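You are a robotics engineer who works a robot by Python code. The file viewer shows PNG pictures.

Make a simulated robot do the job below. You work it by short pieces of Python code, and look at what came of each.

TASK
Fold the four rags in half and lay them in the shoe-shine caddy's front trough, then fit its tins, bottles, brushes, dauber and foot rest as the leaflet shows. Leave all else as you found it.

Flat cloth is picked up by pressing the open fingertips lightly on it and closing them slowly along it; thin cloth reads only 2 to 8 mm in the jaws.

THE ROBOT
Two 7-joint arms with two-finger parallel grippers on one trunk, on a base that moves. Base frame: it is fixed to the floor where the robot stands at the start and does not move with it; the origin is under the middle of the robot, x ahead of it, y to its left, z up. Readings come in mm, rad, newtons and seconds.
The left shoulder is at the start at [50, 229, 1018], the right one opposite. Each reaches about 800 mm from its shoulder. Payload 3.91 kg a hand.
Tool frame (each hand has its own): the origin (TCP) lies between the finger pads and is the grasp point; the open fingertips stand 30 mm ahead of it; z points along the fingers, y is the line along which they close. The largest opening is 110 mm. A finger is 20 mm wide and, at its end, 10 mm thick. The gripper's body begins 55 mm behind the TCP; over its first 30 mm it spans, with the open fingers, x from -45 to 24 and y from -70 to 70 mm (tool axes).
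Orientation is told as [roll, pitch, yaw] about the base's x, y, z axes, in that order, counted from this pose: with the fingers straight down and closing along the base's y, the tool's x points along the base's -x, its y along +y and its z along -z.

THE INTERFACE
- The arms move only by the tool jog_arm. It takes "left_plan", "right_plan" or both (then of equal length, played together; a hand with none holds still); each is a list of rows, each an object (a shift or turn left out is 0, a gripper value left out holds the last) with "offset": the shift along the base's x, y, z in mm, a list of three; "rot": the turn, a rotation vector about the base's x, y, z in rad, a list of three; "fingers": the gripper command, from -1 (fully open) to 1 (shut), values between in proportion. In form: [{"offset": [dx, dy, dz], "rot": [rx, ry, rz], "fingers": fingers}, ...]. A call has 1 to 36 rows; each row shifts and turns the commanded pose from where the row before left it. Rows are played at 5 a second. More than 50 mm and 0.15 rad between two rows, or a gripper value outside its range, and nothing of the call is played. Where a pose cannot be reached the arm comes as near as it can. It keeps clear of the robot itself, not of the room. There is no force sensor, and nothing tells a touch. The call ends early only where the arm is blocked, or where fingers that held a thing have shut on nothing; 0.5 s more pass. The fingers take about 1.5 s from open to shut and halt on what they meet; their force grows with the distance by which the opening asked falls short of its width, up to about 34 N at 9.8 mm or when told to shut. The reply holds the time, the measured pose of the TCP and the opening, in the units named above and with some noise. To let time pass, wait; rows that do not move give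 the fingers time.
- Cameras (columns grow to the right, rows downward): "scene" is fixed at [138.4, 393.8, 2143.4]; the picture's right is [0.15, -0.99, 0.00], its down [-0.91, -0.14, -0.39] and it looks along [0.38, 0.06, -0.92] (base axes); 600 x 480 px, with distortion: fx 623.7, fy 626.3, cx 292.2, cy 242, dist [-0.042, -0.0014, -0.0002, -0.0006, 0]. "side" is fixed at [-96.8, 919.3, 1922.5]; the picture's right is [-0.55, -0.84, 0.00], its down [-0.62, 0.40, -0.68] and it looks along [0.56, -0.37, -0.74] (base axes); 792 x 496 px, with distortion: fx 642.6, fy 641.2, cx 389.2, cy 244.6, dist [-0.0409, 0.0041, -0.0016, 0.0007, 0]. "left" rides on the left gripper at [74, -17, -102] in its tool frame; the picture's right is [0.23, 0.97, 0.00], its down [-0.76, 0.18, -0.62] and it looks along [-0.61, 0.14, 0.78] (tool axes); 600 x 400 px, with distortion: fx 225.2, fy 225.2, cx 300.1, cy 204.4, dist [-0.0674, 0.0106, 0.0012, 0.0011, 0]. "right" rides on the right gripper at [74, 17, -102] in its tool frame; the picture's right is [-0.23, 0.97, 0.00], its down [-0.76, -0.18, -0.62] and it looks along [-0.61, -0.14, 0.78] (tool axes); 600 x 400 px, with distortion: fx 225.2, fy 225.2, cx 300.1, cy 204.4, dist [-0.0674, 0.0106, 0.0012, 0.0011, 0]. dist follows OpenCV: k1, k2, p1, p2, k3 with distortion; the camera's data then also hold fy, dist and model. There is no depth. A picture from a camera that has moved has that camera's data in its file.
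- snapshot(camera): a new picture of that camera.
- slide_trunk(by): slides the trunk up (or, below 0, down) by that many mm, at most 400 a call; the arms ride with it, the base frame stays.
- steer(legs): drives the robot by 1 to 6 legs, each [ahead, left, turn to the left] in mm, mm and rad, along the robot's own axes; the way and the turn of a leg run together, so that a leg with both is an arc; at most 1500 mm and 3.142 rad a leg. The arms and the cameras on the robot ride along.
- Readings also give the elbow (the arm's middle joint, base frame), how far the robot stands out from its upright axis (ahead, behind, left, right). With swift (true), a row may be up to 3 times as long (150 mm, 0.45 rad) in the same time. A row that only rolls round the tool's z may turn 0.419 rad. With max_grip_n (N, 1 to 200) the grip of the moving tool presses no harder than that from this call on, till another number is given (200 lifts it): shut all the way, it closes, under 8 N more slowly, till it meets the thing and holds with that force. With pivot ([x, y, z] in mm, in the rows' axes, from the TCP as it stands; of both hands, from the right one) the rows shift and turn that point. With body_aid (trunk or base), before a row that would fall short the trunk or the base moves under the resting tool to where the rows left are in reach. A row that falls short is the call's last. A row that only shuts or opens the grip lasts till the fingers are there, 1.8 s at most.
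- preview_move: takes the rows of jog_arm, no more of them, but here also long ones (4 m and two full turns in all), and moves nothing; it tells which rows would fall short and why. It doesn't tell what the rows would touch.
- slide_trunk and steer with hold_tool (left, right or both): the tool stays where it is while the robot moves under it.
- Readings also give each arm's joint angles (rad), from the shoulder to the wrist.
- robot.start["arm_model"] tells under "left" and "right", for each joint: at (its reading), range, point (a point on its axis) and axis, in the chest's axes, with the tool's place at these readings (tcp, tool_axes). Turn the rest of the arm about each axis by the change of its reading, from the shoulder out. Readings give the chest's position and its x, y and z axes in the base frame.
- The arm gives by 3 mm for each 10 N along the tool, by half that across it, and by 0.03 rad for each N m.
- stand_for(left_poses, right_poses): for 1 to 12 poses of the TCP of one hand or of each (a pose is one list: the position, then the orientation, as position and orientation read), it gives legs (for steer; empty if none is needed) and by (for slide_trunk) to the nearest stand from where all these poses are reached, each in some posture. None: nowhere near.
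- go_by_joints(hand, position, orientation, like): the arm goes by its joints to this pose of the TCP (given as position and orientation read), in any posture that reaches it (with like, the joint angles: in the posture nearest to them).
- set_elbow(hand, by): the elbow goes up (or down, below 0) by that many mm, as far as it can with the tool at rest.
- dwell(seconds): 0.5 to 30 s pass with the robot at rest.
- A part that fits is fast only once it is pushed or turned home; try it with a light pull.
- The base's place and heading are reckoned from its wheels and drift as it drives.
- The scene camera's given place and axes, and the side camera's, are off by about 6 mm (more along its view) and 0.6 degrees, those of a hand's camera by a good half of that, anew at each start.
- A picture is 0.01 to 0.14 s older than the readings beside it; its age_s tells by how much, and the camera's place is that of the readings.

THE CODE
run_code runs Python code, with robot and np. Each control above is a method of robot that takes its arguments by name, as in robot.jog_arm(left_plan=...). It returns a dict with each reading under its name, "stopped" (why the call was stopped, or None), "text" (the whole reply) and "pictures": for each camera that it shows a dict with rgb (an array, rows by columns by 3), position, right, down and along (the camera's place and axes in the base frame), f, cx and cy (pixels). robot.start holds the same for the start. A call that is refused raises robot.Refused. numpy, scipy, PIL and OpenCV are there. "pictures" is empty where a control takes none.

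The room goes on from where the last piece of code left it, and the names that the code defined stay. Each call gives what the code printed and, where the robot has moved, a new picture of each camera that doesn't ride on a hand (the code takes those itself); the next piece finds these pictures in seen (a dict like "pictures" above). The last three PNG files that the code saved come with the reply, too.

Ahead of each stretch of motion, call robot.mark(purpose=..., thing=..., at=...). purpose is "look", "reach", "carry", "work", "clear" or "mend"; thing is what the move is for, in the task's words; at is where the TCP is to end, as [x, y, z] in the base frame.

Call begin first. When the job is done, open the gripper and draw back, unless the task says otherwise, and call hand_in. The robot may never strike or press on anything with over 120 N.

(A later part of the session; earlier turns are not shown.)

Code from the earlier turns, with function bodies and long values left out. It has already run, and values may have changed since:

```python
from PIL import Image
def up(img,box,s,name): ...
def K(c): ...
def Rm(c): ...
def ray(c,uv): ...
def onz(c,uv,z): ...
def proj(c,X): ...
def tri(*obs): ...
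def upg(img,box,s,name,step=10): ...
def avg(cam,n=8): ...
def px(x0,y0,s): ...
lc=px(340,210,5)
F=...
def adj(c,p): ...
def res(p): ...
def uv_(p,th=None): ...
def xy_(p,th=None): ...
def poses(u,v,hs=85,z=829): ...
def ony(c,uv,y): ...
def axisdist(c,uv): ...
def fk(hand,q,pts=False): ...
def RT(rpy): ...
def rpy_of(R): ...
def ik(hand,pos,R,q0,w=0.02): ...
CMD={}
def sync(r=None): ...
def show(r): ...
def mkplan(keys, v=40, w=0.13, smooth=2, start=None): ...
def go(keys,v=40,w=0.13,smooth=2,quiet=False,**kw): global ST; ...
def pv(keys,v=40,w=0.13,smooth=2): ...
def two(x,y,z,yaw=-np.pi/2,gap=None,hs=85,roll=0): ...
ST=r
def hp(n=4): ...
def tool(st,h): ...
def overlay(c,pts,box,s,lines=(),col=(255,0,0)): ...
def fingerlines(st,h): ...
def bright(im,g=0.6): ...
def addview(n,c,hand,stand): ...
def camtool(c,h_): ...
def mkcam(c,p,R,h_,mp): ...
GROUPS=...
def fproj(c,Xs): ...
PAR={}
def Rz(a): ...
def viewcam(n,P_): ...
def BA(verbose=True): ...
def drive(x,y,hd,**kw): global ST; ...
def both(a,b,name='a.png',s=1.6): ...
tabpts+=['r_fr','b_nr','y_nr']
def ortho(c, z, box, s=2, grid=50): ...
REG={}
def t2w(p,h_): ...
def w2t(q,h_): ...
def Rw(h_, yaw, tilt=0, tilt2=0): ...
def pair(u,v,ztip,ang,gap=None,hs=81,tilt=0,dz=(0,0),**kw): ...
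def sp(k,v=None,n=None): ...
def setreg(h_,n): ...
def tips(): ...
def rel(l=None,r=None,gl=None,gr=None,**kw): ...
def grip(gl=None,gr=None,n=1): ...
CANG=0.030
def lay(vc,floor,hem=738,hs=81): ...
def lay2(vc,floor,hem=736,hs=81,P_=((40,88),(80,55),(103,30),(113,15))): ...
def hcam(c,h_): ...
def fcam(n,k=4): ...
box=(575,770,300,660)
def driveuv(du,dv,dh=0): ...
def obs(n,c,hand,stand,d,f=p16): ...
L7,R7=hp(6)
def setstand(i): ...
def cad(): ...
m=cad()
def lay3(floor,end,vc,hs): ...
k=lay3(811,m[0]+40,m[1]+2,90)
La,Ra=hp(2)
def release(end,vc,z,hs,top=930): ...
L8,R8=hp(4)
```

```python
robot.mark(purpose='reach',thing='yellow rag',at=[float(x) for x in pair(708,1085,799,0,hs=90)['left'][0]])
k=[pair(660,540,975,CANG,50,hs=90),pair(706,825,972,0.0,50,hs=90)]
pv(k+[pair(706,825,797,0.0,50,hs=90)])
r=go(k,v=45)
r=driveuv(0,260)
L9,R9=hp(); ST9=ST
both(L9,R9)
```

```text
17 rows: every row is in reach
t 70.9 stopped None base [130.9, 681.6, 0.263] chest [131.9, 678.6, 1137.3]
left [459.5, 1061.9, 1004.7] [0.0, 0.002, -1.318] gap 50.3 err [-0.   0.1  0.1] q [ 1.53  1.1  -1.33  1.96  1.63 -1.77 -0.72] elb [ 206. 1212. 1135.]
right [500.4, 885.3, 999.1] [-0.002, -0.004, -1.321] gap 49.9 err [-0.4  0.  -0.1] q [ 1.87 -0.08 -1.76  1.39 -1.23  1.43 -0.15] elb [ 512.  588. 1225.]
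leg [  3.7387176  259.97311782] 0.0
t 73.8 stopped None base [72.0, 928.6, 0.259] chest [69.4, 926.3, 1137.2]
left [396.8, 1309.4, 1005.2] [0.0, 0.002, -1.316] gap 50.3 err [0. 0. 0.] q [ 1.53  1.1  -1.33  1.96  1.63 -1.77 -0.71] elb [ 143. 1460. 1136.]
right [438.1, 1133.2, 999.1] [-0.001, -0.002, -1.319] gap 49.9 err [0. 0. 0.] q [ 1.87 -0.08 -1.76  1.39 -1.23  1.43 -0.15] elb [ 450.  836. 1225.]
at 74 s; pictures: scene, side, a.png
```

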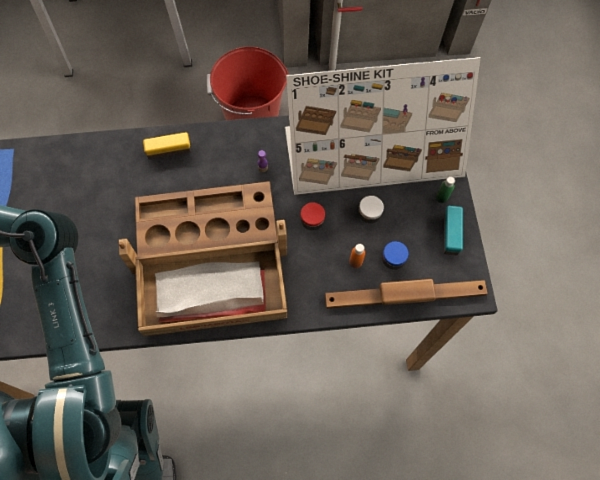

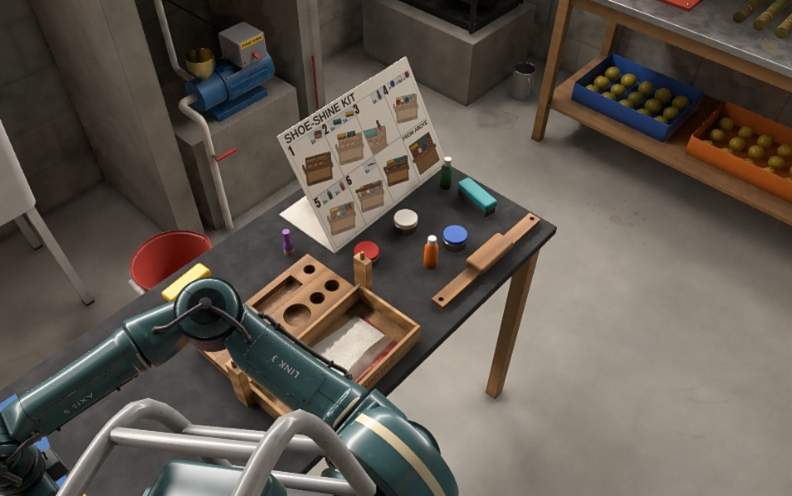

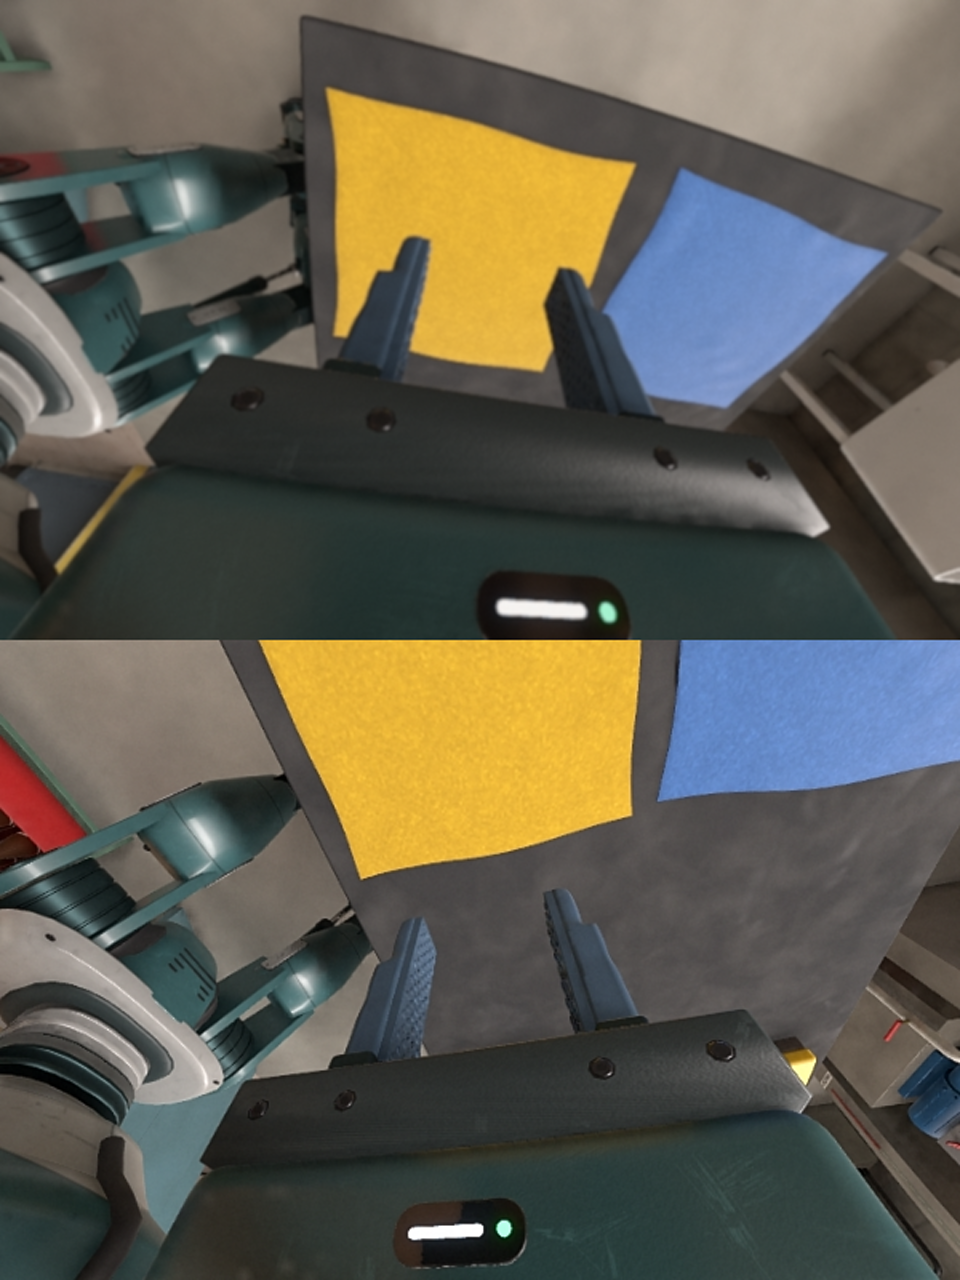

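```python
obs('L9',L9,'left',4,dict(y_nl=(326,86),y_fl=(636,164),y_fr=(543,372),y_nr=(332,336),b_nl=(680,167),b_fl=(887,253),b_fr=(726,408),tab_nl=(301,17),tab_fl=(942,210)))
obs('R9',R9,'right',4,dict(y_nr=(360,239),y_fr=(632,175),b_nr=(658,161)))
F['y_fl']['L']=lc(1028,492);F['b_nl']['L']=lc(990,525)
tabpts+=['y_nl','y_fl','b_nl','b_fl']; GROUPS.append(['tab_nl','tab_fl','tab_c'])
for k in ['y_nl','b_fl','tab_nl','tab_fl']: PAR['X'+k]=onz(hcam(L9,'left'),F[k]['L9'],799)
BA(False)
setreg('left','L9');setreg('right','R9');tips(); print(PAR['st4'])
for k in ['y_nl','y_fl','y_fr','y_nr','b_nl','b_fl','b_fr','b_nr','tab_nl','tab_fl']: print(k,np.round(uv_(PAR['X'+k]),1))
Image.fromarray(ortho(viewcam('L9',PAR),799,(550,1130,920,1280),2)).save('a.png')
S9,D9=fcam('scene'),fcam('side')
upg(S9['rgb'],(130,240,300,340),6,'b.png');upg(D9['rgb'],(290,290,430,410),7,'c.png')
```

```text
left tip [ 709.8 1170.5  971.8]
right tip [708.8 990.3 971.2]
[ 2.61971801 -0.85962243 -0.00293586]
y_nl [ 581.3 1199.9  799. ]
y_fl [ 822.6 1200.5  799.6]
y_fr [825.8 961.9 799.1]
y_nr [583.  959.8 798.8]
b_nl [ 859.1 1207.1  798.9]
b_fl [1100.6 1190.9  799. ]
b_fr [1086.5  953.1  799.4]
b_nr [846.2 968.6 798.8]
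tab_nl [ 564.4 1237.8  798.6]
tab_fl [1113.6 1238.5  798.6]
at 74 s; pictures: a.png, b.png, c.png
```

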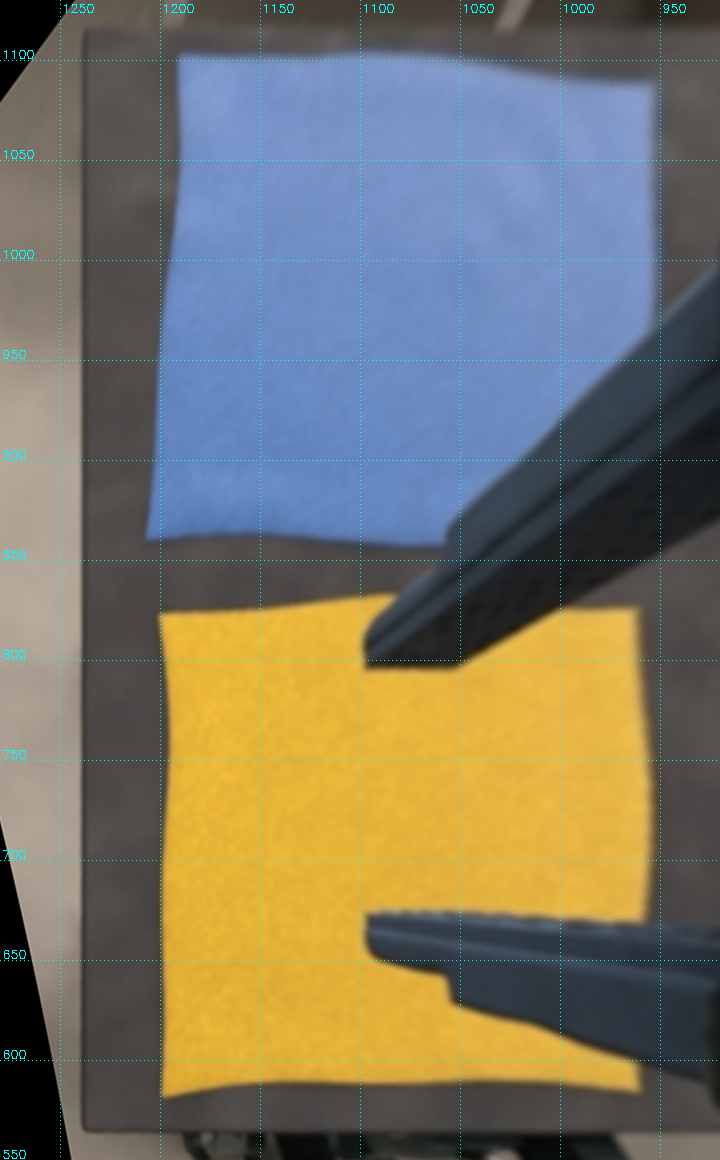

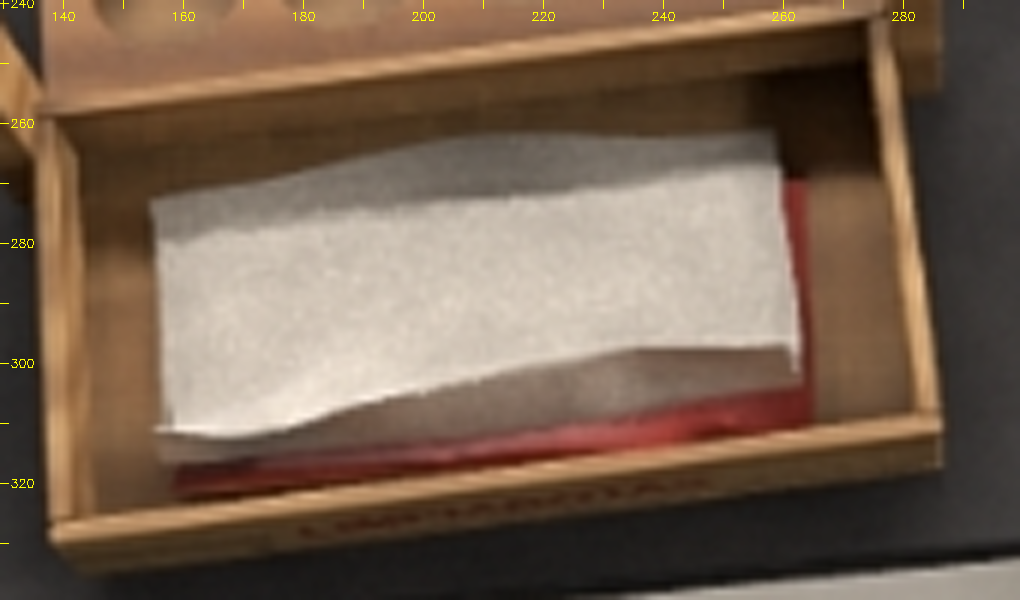

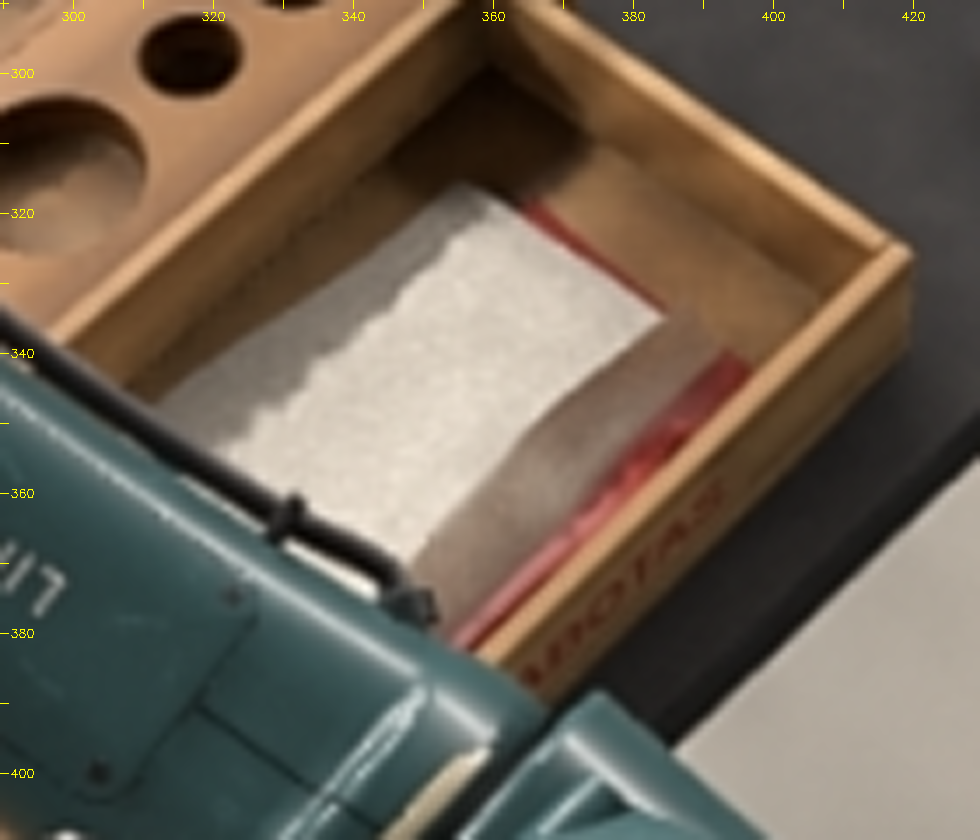

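```python
q,e=tri((S9,px(130,240,6)(790,346)),(D9,px(290,290,7)(690,312)));print('white crest',uv_(q),e)
def press(u,v,ang,hs=90,z=797.5):
    k=[pair(u,v,845,ang,50,hs=hs),sp(pair(u,v,808,ang,50,hs=hs),20),sp(pair(u,v,z,ang,50,hs=hs),5)]
    r=go(k); tips()
    return [r[h_+'_position'][2]-CMD[h_][0][2] for h_ in ('left','right')]
e=press(706,1077.5,0.008)
Lb,Rb=hp(2)
if min(e)>1.3 and max(e)<5:
    robot.mark(purpose='work',thing='yellow rag (pinch the midline and lift to fold it in half)',at=[float(x) for x in pair(695,1070,985,0.008,hs=90)['left'][0]])
    r=go([grip(14,14,6),grip(7,7),grip(0,0)],smooth=0)
La,Ra=hp(2); both(Lb,Rb,'a.png',1.3); both(La,Ra,'b.png',1.3)
```

```text
white crest [630.45457999 367.25838665 833.7       ] [0.6, 0.6]
t 76.2 stopped None base [71.9, 928.9, 0.259] chest [69.0, 926.5, 1137.5]
left [393.5, 1305.9, 832.6] [0.004, 0.005, -1.309] gap 50.3 err [0.4 0.4 1.7] q [ 1.21  1.08 -1.51  1.92  1.32 -1.39 -0.71] elb [ 140. 1455. 1081.]
right [436.8, 1130.5, 827.5] [-0.002, 0.0, -1.316] gap 49.9 err [-0.   0.6  2.1] q [ 1.58 -0.13 -1.98  1.34 -1.46  1.17 -0.12] elb [ 456.  854. 1132.]
left tip [ 705.9 1168.   799.2]
right tip [706.8 988.1 799.6]
time: 80.2
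left_position: [393.3, 1304.5, 832.9]
left_orientation: [0.002, -0.004, -1.309]
left_finger_gap: 7.0
left_joint angles: [1.208, 1.084, -1.503, 1.925, 1.323, -1.389, -0.709]
left_elbow: [139.0, 1456.0, 1081.0]
right_position: [436.1, 1131.6, 827.9]
right_orientation: [0.0, 0.001, -1.313]
right_finger_gap: 7.4
right_joint angles: [1.58, -0.134, -1.981, 1.34, -1.461, 1.173, -0.119]
right_elbow: [456.0, 853.9, 1131.9]
left joints allow a turn about the tool's z of: [2.269, -3.665]
right joints allow a turn about the tool's z of: [3.142, -2.793]
trunk travel left (down, up): [-357.0, 146.0]
robot x, y, heading: [72.0, 928.9, 0.259]
stands out: [470.0, 300.0, 560.0, 300.0]
chest position: [69.4, 926.8, 1137.2]
chest axes: [[0.9667, 0.2559, 0.0002], [-0.2559, 0.9667, 0.0001], [-0.0001, -0.0001, 1.0]]
stopped in row 7 (left hand): the held thing left the tool; the commanded pose is now the measured one
t 80.2 stopped stopped in row 7 (left hand): the held thing left the tool; the commanded pose is now the measured one base [72.0, 928.9, 0.259] chest [69.4, 926.8, 1137.2]
left [393.3, 1304.5, 832.9] [0.002, -0.004, -1.309] gap 7.0 err [ 0.2 -1.   2. ] q [ 1.21  1.08 -1.5   1.92  1.32 -1.39 -0.71] elb [ 139. 1456. 1081.]
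right [436.1, 1131.6, 827.9] [0.0, 0.001, -1.313] gap 7.4 err [-0.7  1.7  2.5] q [ 1.58 -0.13 -1.98  1.34 -1.46  1.17 -0.12] elb [ 456.  854. 1132.]
at 80 s; pictures: scene, side, a.png, b.png
```

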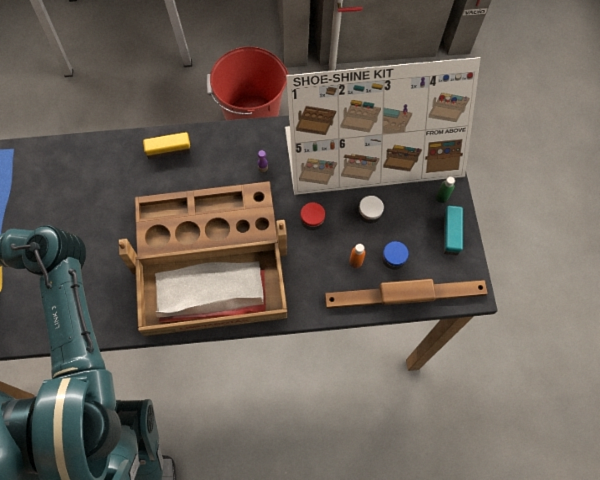

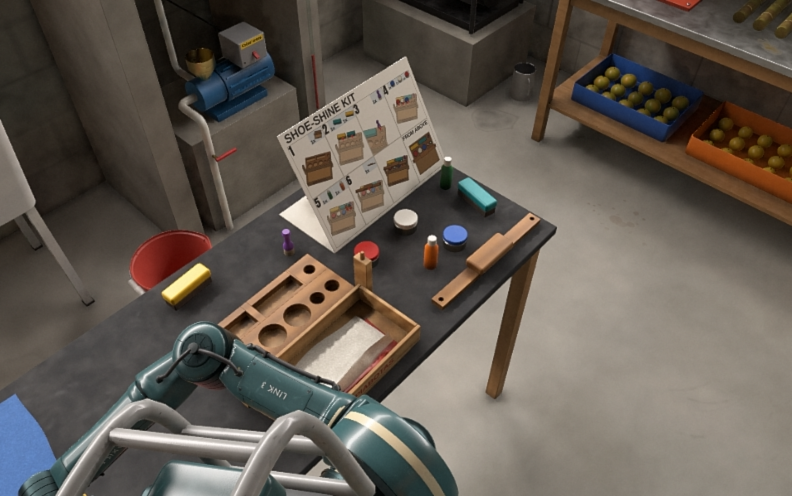

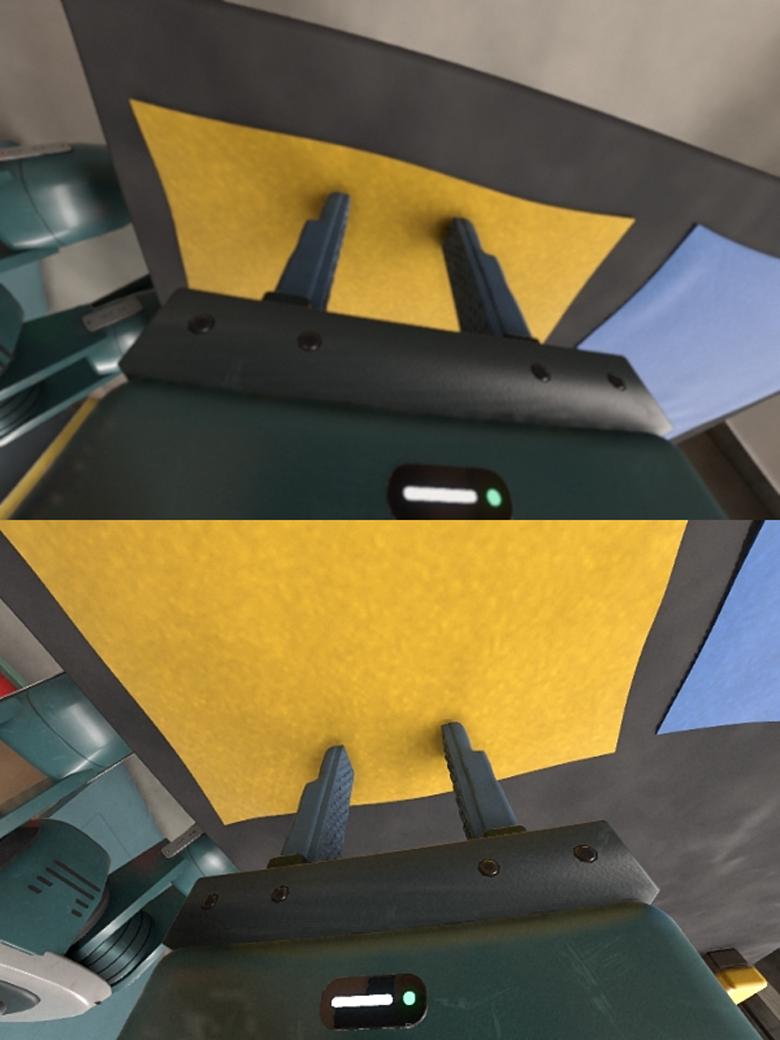

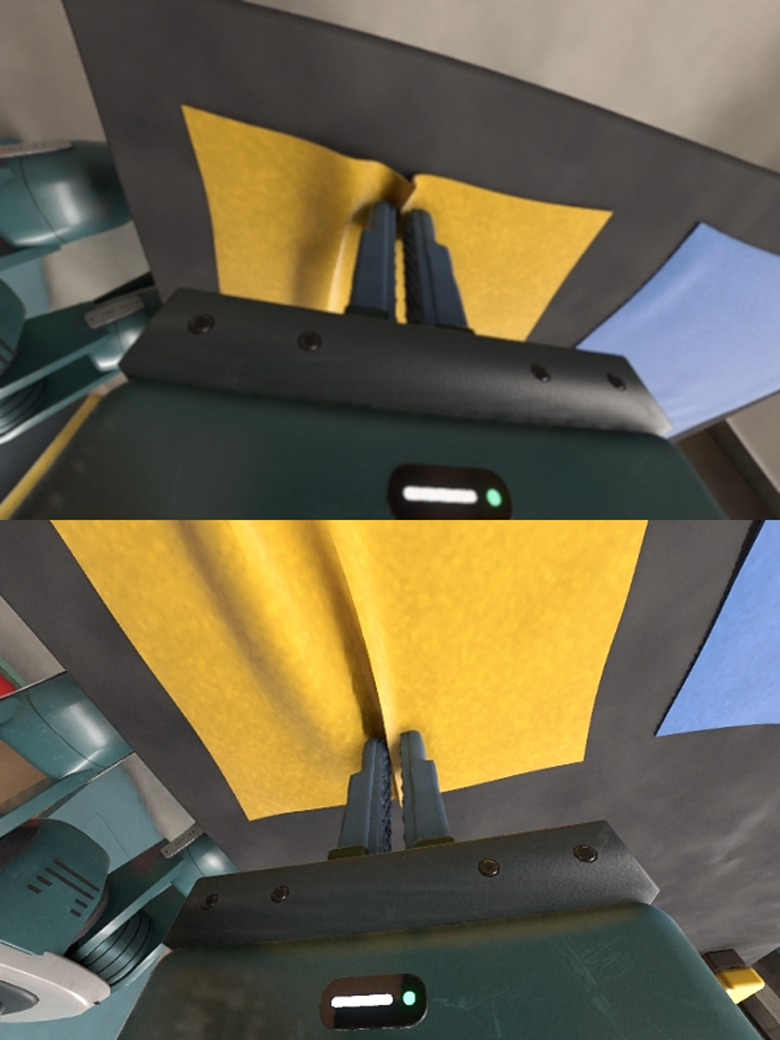

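```python
sync(ST)
for h_ in CMD: CMD[h_][2]=7.
r=go([rel([0,0,-2],[0,0,-2],n=1),grip(0,0)],smooth=0)
La,Ra=hp(2); both(La,Ra,'a.png',1.3)
```

```text
t 81.0 stopped None base [72.0, 928.9, 0.259] chest [69.1, 926.5, 1137.4]
left [394.0, 1304.5, 832.5] [0.005, -0.005, -1.309] gap 2.0 err [0.7 0.  1.6] q [ 1.21  1.08 -1.5   1.92  1.32 -1.39 -0.71] elb [ 139. 1456. 1080.]
right [435.9, 1131.8, 827.7] [0.0, 0.001, -1.313] gap 2.3 err [-0.2  0.2  1.8] q [ 1.58 -0.14 -1.98  1.34 -1.46  1.17 -0.12] elb [ 455.  854. 1132.]
at 81 s; pictures: scene, side, a.png
```

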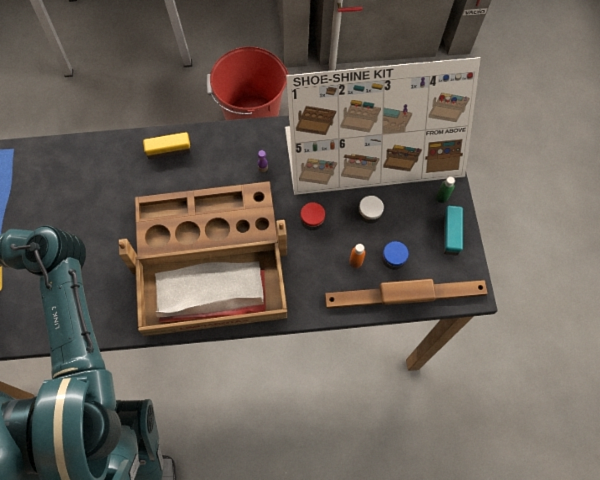

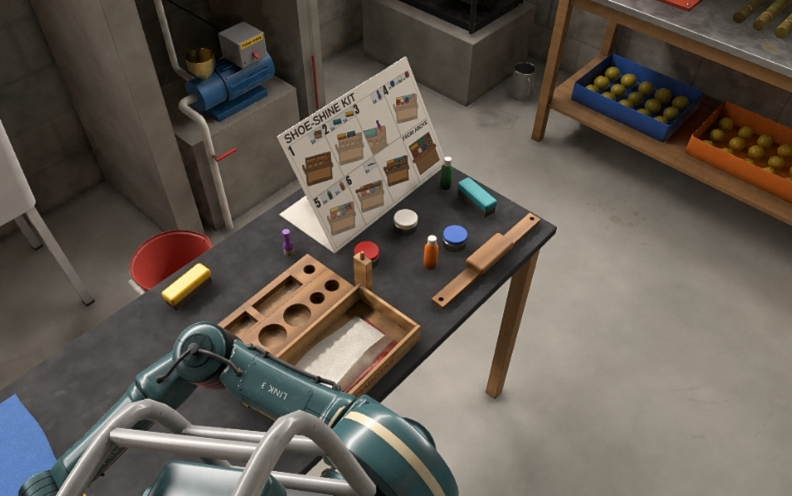

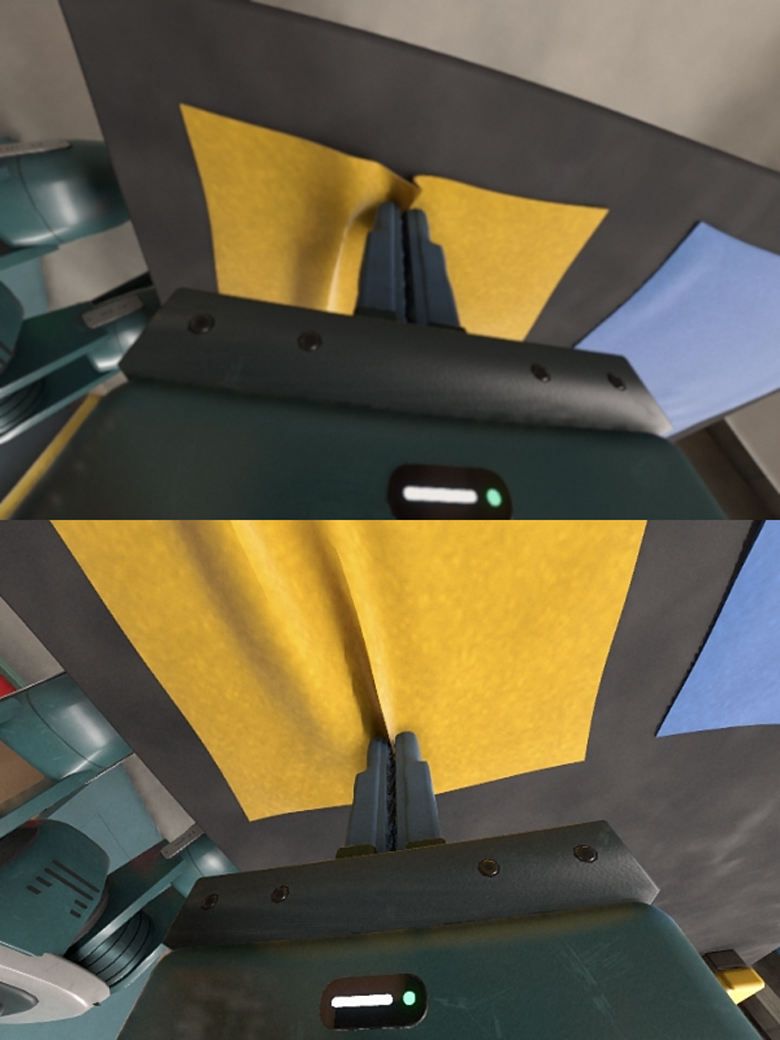

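```python
k=[sp(pair(706,1077.5,830,0.008,hs=88),15),sp(pair(704,1077,920,0.008,hs=88),30),sp(pair(688,1065,985,0.015,hs=88),30)]
r=go(k)
La,Ra=hp(2); both(La,Ra,'a.png',1.3)
```

```text
t 83.8 stopped None base [72.0, 928.9, 0.259] chest [69.5, 926.8, 1136.9]
left [379.2, 1287.3, 1018.2] [-0.004, -0.002, -1.309] gap 2.0 err [ 0.5  0.5 -0.2] q [ 1.54  1.1  -1.29  2.05  1.68 -1.8  -0.61] elb [ 144. 1460. 1138.]
right [422.7, 1115.5, 1012.6] [0.002, 0.003, -1.307] gap 2.3 err [ 0.1  0.1 -0.3] q [ 1.89 -0.02 -1.71  1.51 -1.24  1.45 -0.09] elb [ 455.  817. 1232.]
at 85 s; pictures: scene, side, a.png
```

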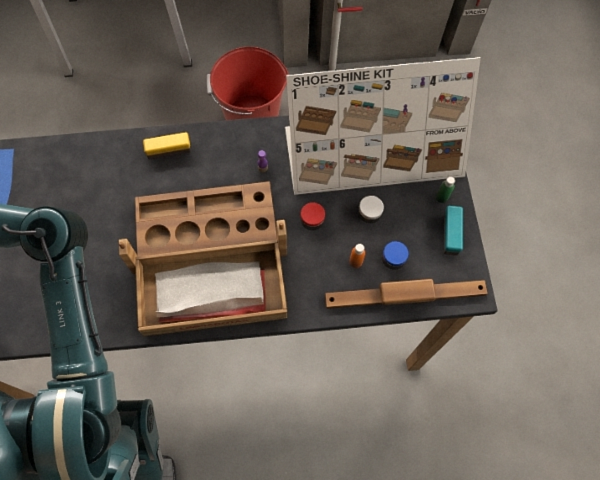

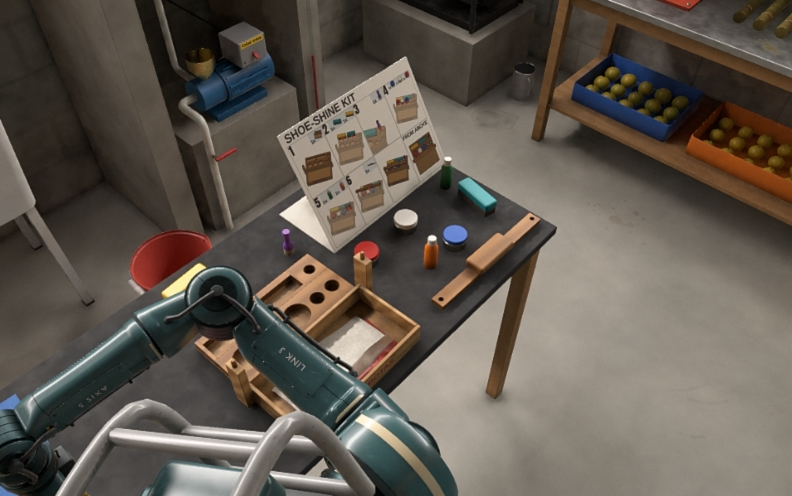

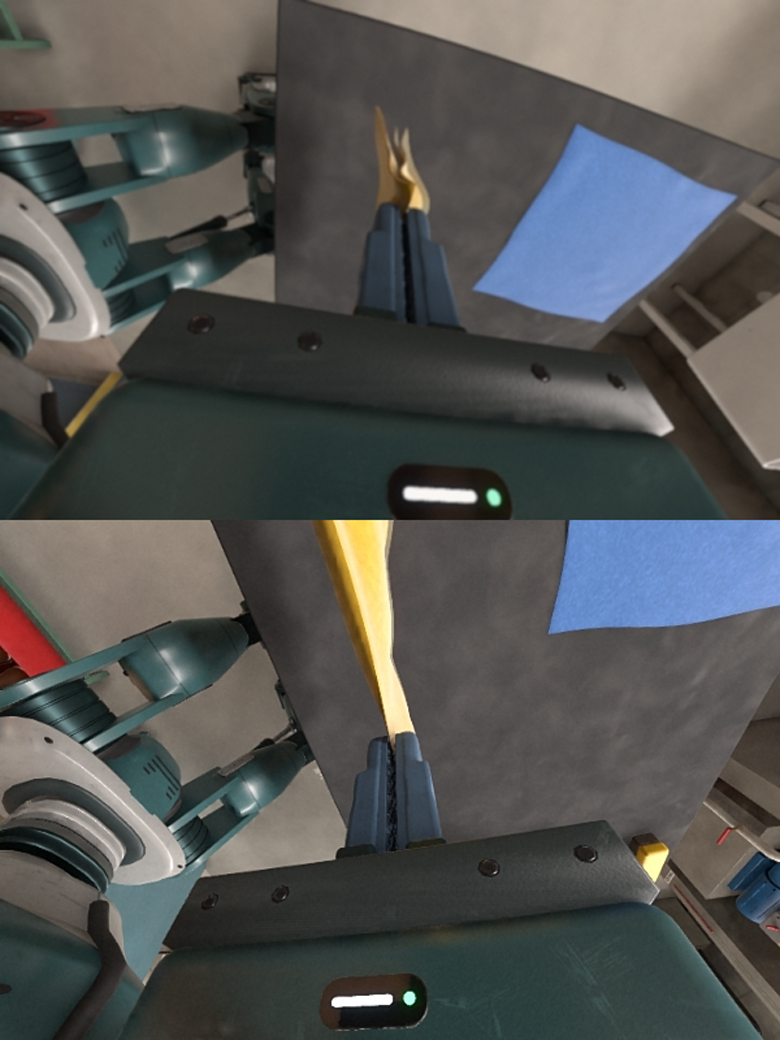

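```python
robot.mark(purpose='carry',thing='yellow rag to the front trough',at=[float(x) for x in pair(628,477,832,CANG,hs=88)['left'][0]])
r=driveuv(-15,-265)
k=[pair(685,520,985,CANG,hs=88),sp(pair(748,476,978,CANG,hs=88),30)]
pv(k); r=go(k)
L10,R10=hp(6); ST10=ST; both(L10,R10)
S10,D10=fcam('scene'),fcam('side')
upg(S10['rgb'],(120,190,300,340),5,'b.png');upg(L10['rgb'],(260,60,370,190),7,'c.png')
```

```text
leg [ -17.74988985 -264.83002362] 0.0
t 87.9 stopped None base [117.8, 663.4, 0.259] chest [119.5, 665.4, 1137.0]
left [429.4, 1026.1, 1017.9] [-0.004, 0.0, -1.307] gap 2.0 err [0. 0. 0.] q [ 1.54  1.1  -1.29  2.04  1.68 -1.8  -0.61] elb [ 194. 1198. 1138.]
right [472.8, 854.5, 1012.0] [0.002, 0.003, -1.307] gap 2.3 err [0. 0. 0.] q [ 1.89 -0.02 -1.71  1.51 -1.24  1.45 -0.09] elb [ 505.  556. 1232.]
13 rows: every row is in reach
t 91.3 stopped None base [117.8, 663.2, 0.257] chest [119.7, 665.1, 1137.5]
left [581.9, 729.2, 1011.6] [0.002, 0.0, -1.293] gap 2.0 err [-0.3 -1.7  0.2] q [ 1.64  0.04 -1.46  1.32  1.61 -1.7  -0.27] elb [ 410.  973. 1162.]
right [628.6, 560.1, 1005.8] [-0.003, 0.003, -1.288] gap 2.3 err [ 0.  -0.1 -0.1] q [ 1.88  0.86 -1.8   1.76 -1.37  1.54 -0.72] elb [ 485.  296. 1200.]
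at 92 s; pictures: scene, side, a.png, b.png, c.png
```

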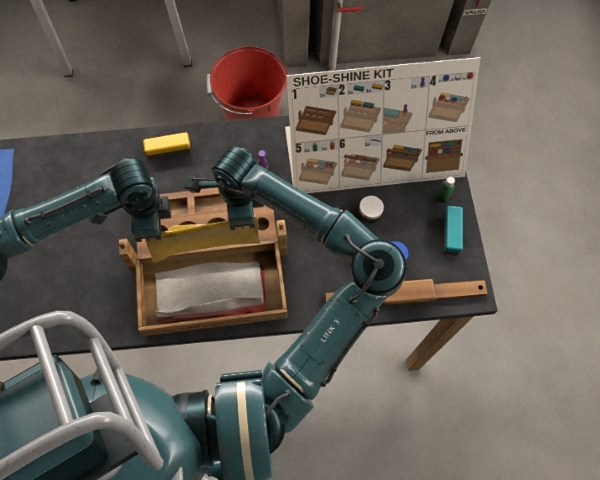

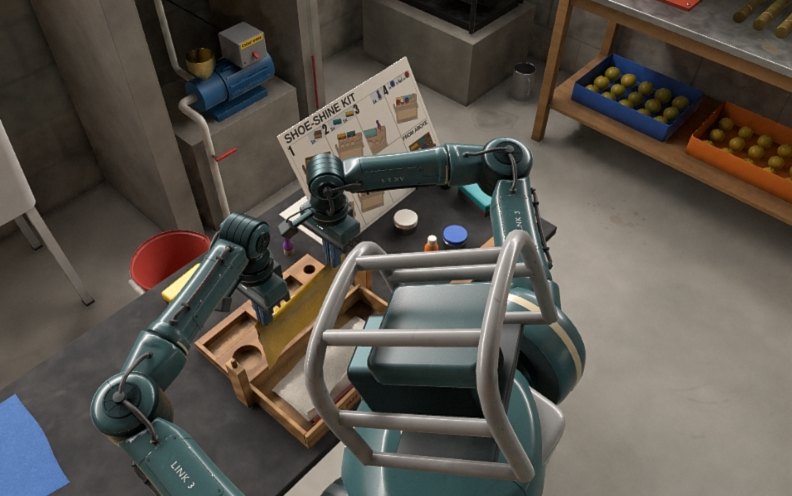

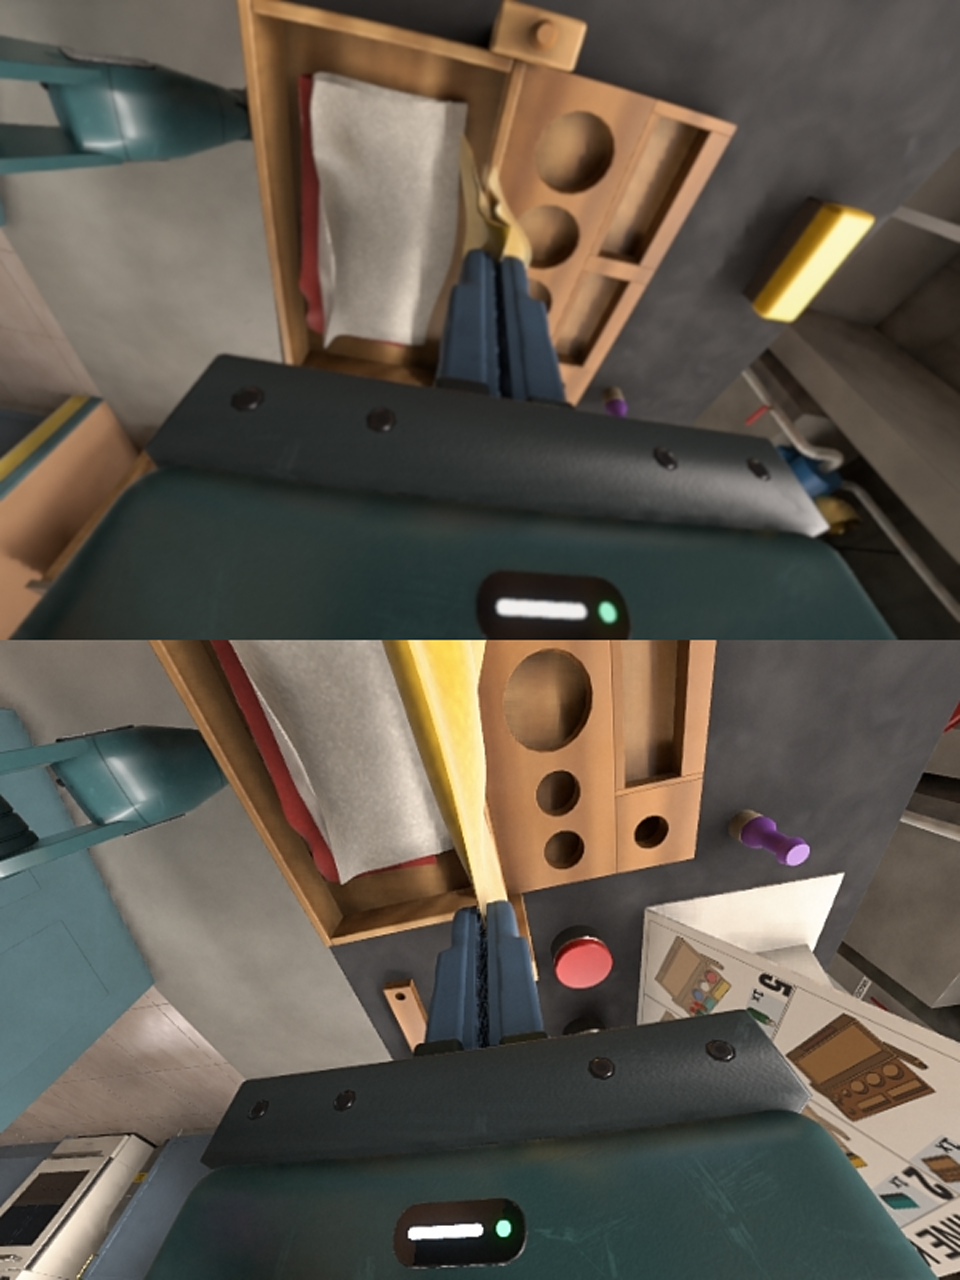

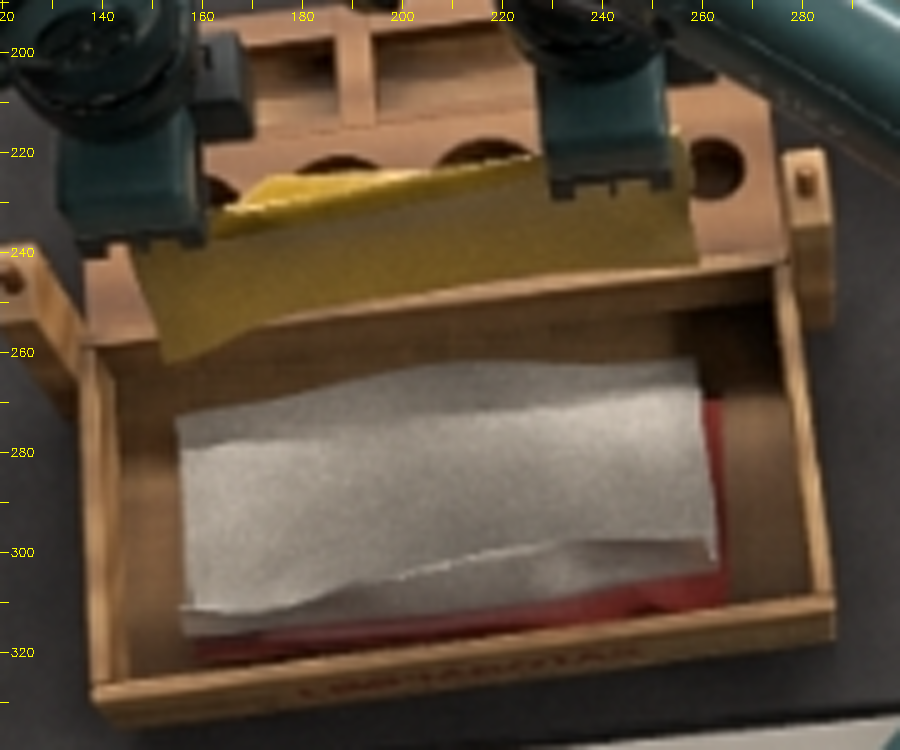

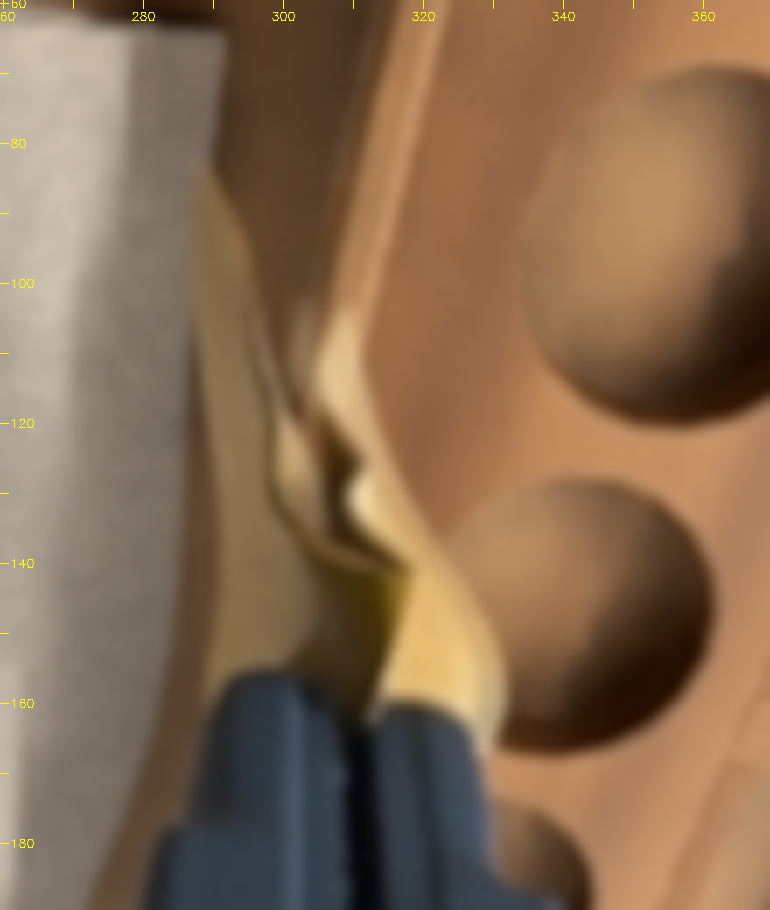

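```python
obs('L10',L10,'left',5,dict(h_t1=(575,151),cad_bl=(737,126),pegL=(546,33)))
obs('R10',R10,'right',5,dict(h_daub=(651,191),h_b2=(564,209),h_b1=(557,152),h_t3=(547,60),cad_br=(695,217),cad_fr=(331,306),daub=(797,214),fr_hl=(400,356),red=(584,324)))
BA(False)
setstand(5); tips(); print(PAR['st5'],PAR['eL10'][:3],PAR['eR10'][:3]); m=cad()
def lay4(floor,end,vc,hs,tilt=0.44):
    P_=((744,132,0),(738,118,0.05),(712,104,0.12),(676,73,0.26),(646,40,0.38),(end,14,0.44))
    return [sp(pair(u,vc+(u-670)*-CANG,floor+h_,CANG,hs=hs,tilt=t*tilt/0.44),25 if i<2 else 17) for i,(u,h_,t) in enumerate(P_)]
k=lay4(815,m[0]+38.5,m[1]+1,88)
pv(k)
```

```text
left tip [746.5 563.5 978.2]
right tip [752.6 389.1 977.9]
[ 4.1609291   0.60116459 -0.00146304] [-0.56515156  0.61988459  0.52765886] [ 0.57351329 -0.61869028  0.46724777]
front outer mid [587.4 473.7 845. ]
17 rows: every row is in reach
at 92 s; pictures: scene, side
```

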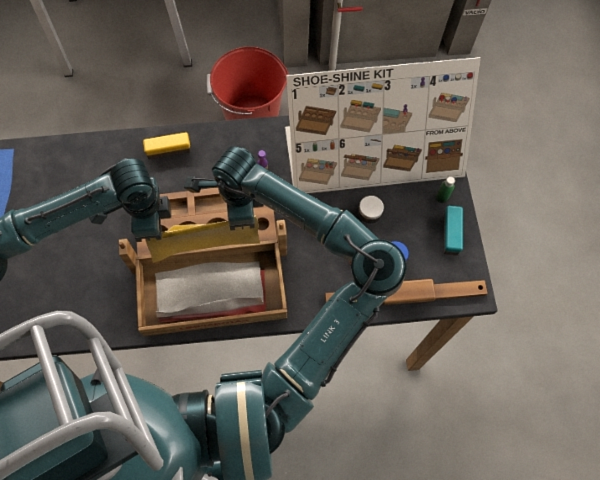

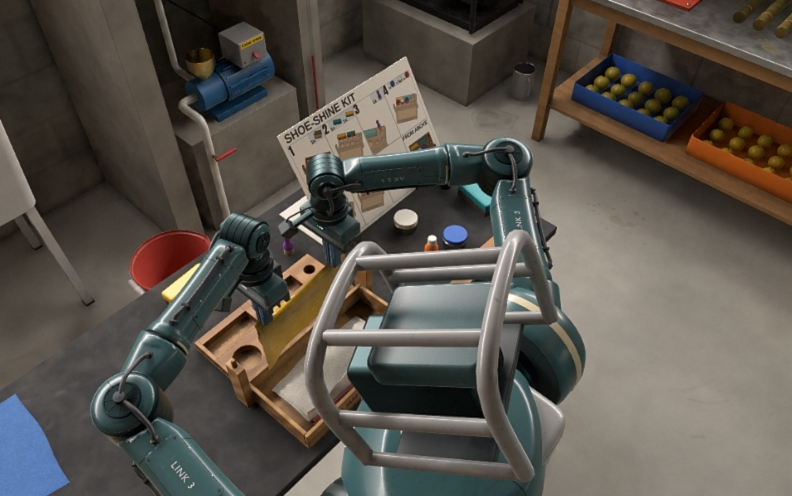

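```python
r=go(k); tips()
La,Ra=hp(2); both(La,Ra)
upg(fcam('scene',2)['rgb'],(120,190,300,340),5,'b.png')
```

```text
t 96.2 stopped None base [117.8, 663.2, 0.257] chest [119.6, 665.2, 1137.4]
left [450.4, 694.4, 860.9] [0.44, -0.009, -1.297] gap 2.0 err [ 0.2 -1.2  1.3] q [ 1.48  0.01 -1.86  2.    0.97 -1.55  0.53] elb [ 411.  963. 1104.]
right [497.1, 526.6, 854.4] [0.442, 0.005, -1.285] gap 2.3 err [0.8 1.7 0.4] q [ 1.57  1.18 -2.12  2.51 -2.5   1.2  -0.04] elb [ 427.  220. 1127.]
left tip [623.2 562.4 830.3]
right tip [629.8 389.7 829.4]
at 96 s; pictures: scene, side, a.png, b.png
```

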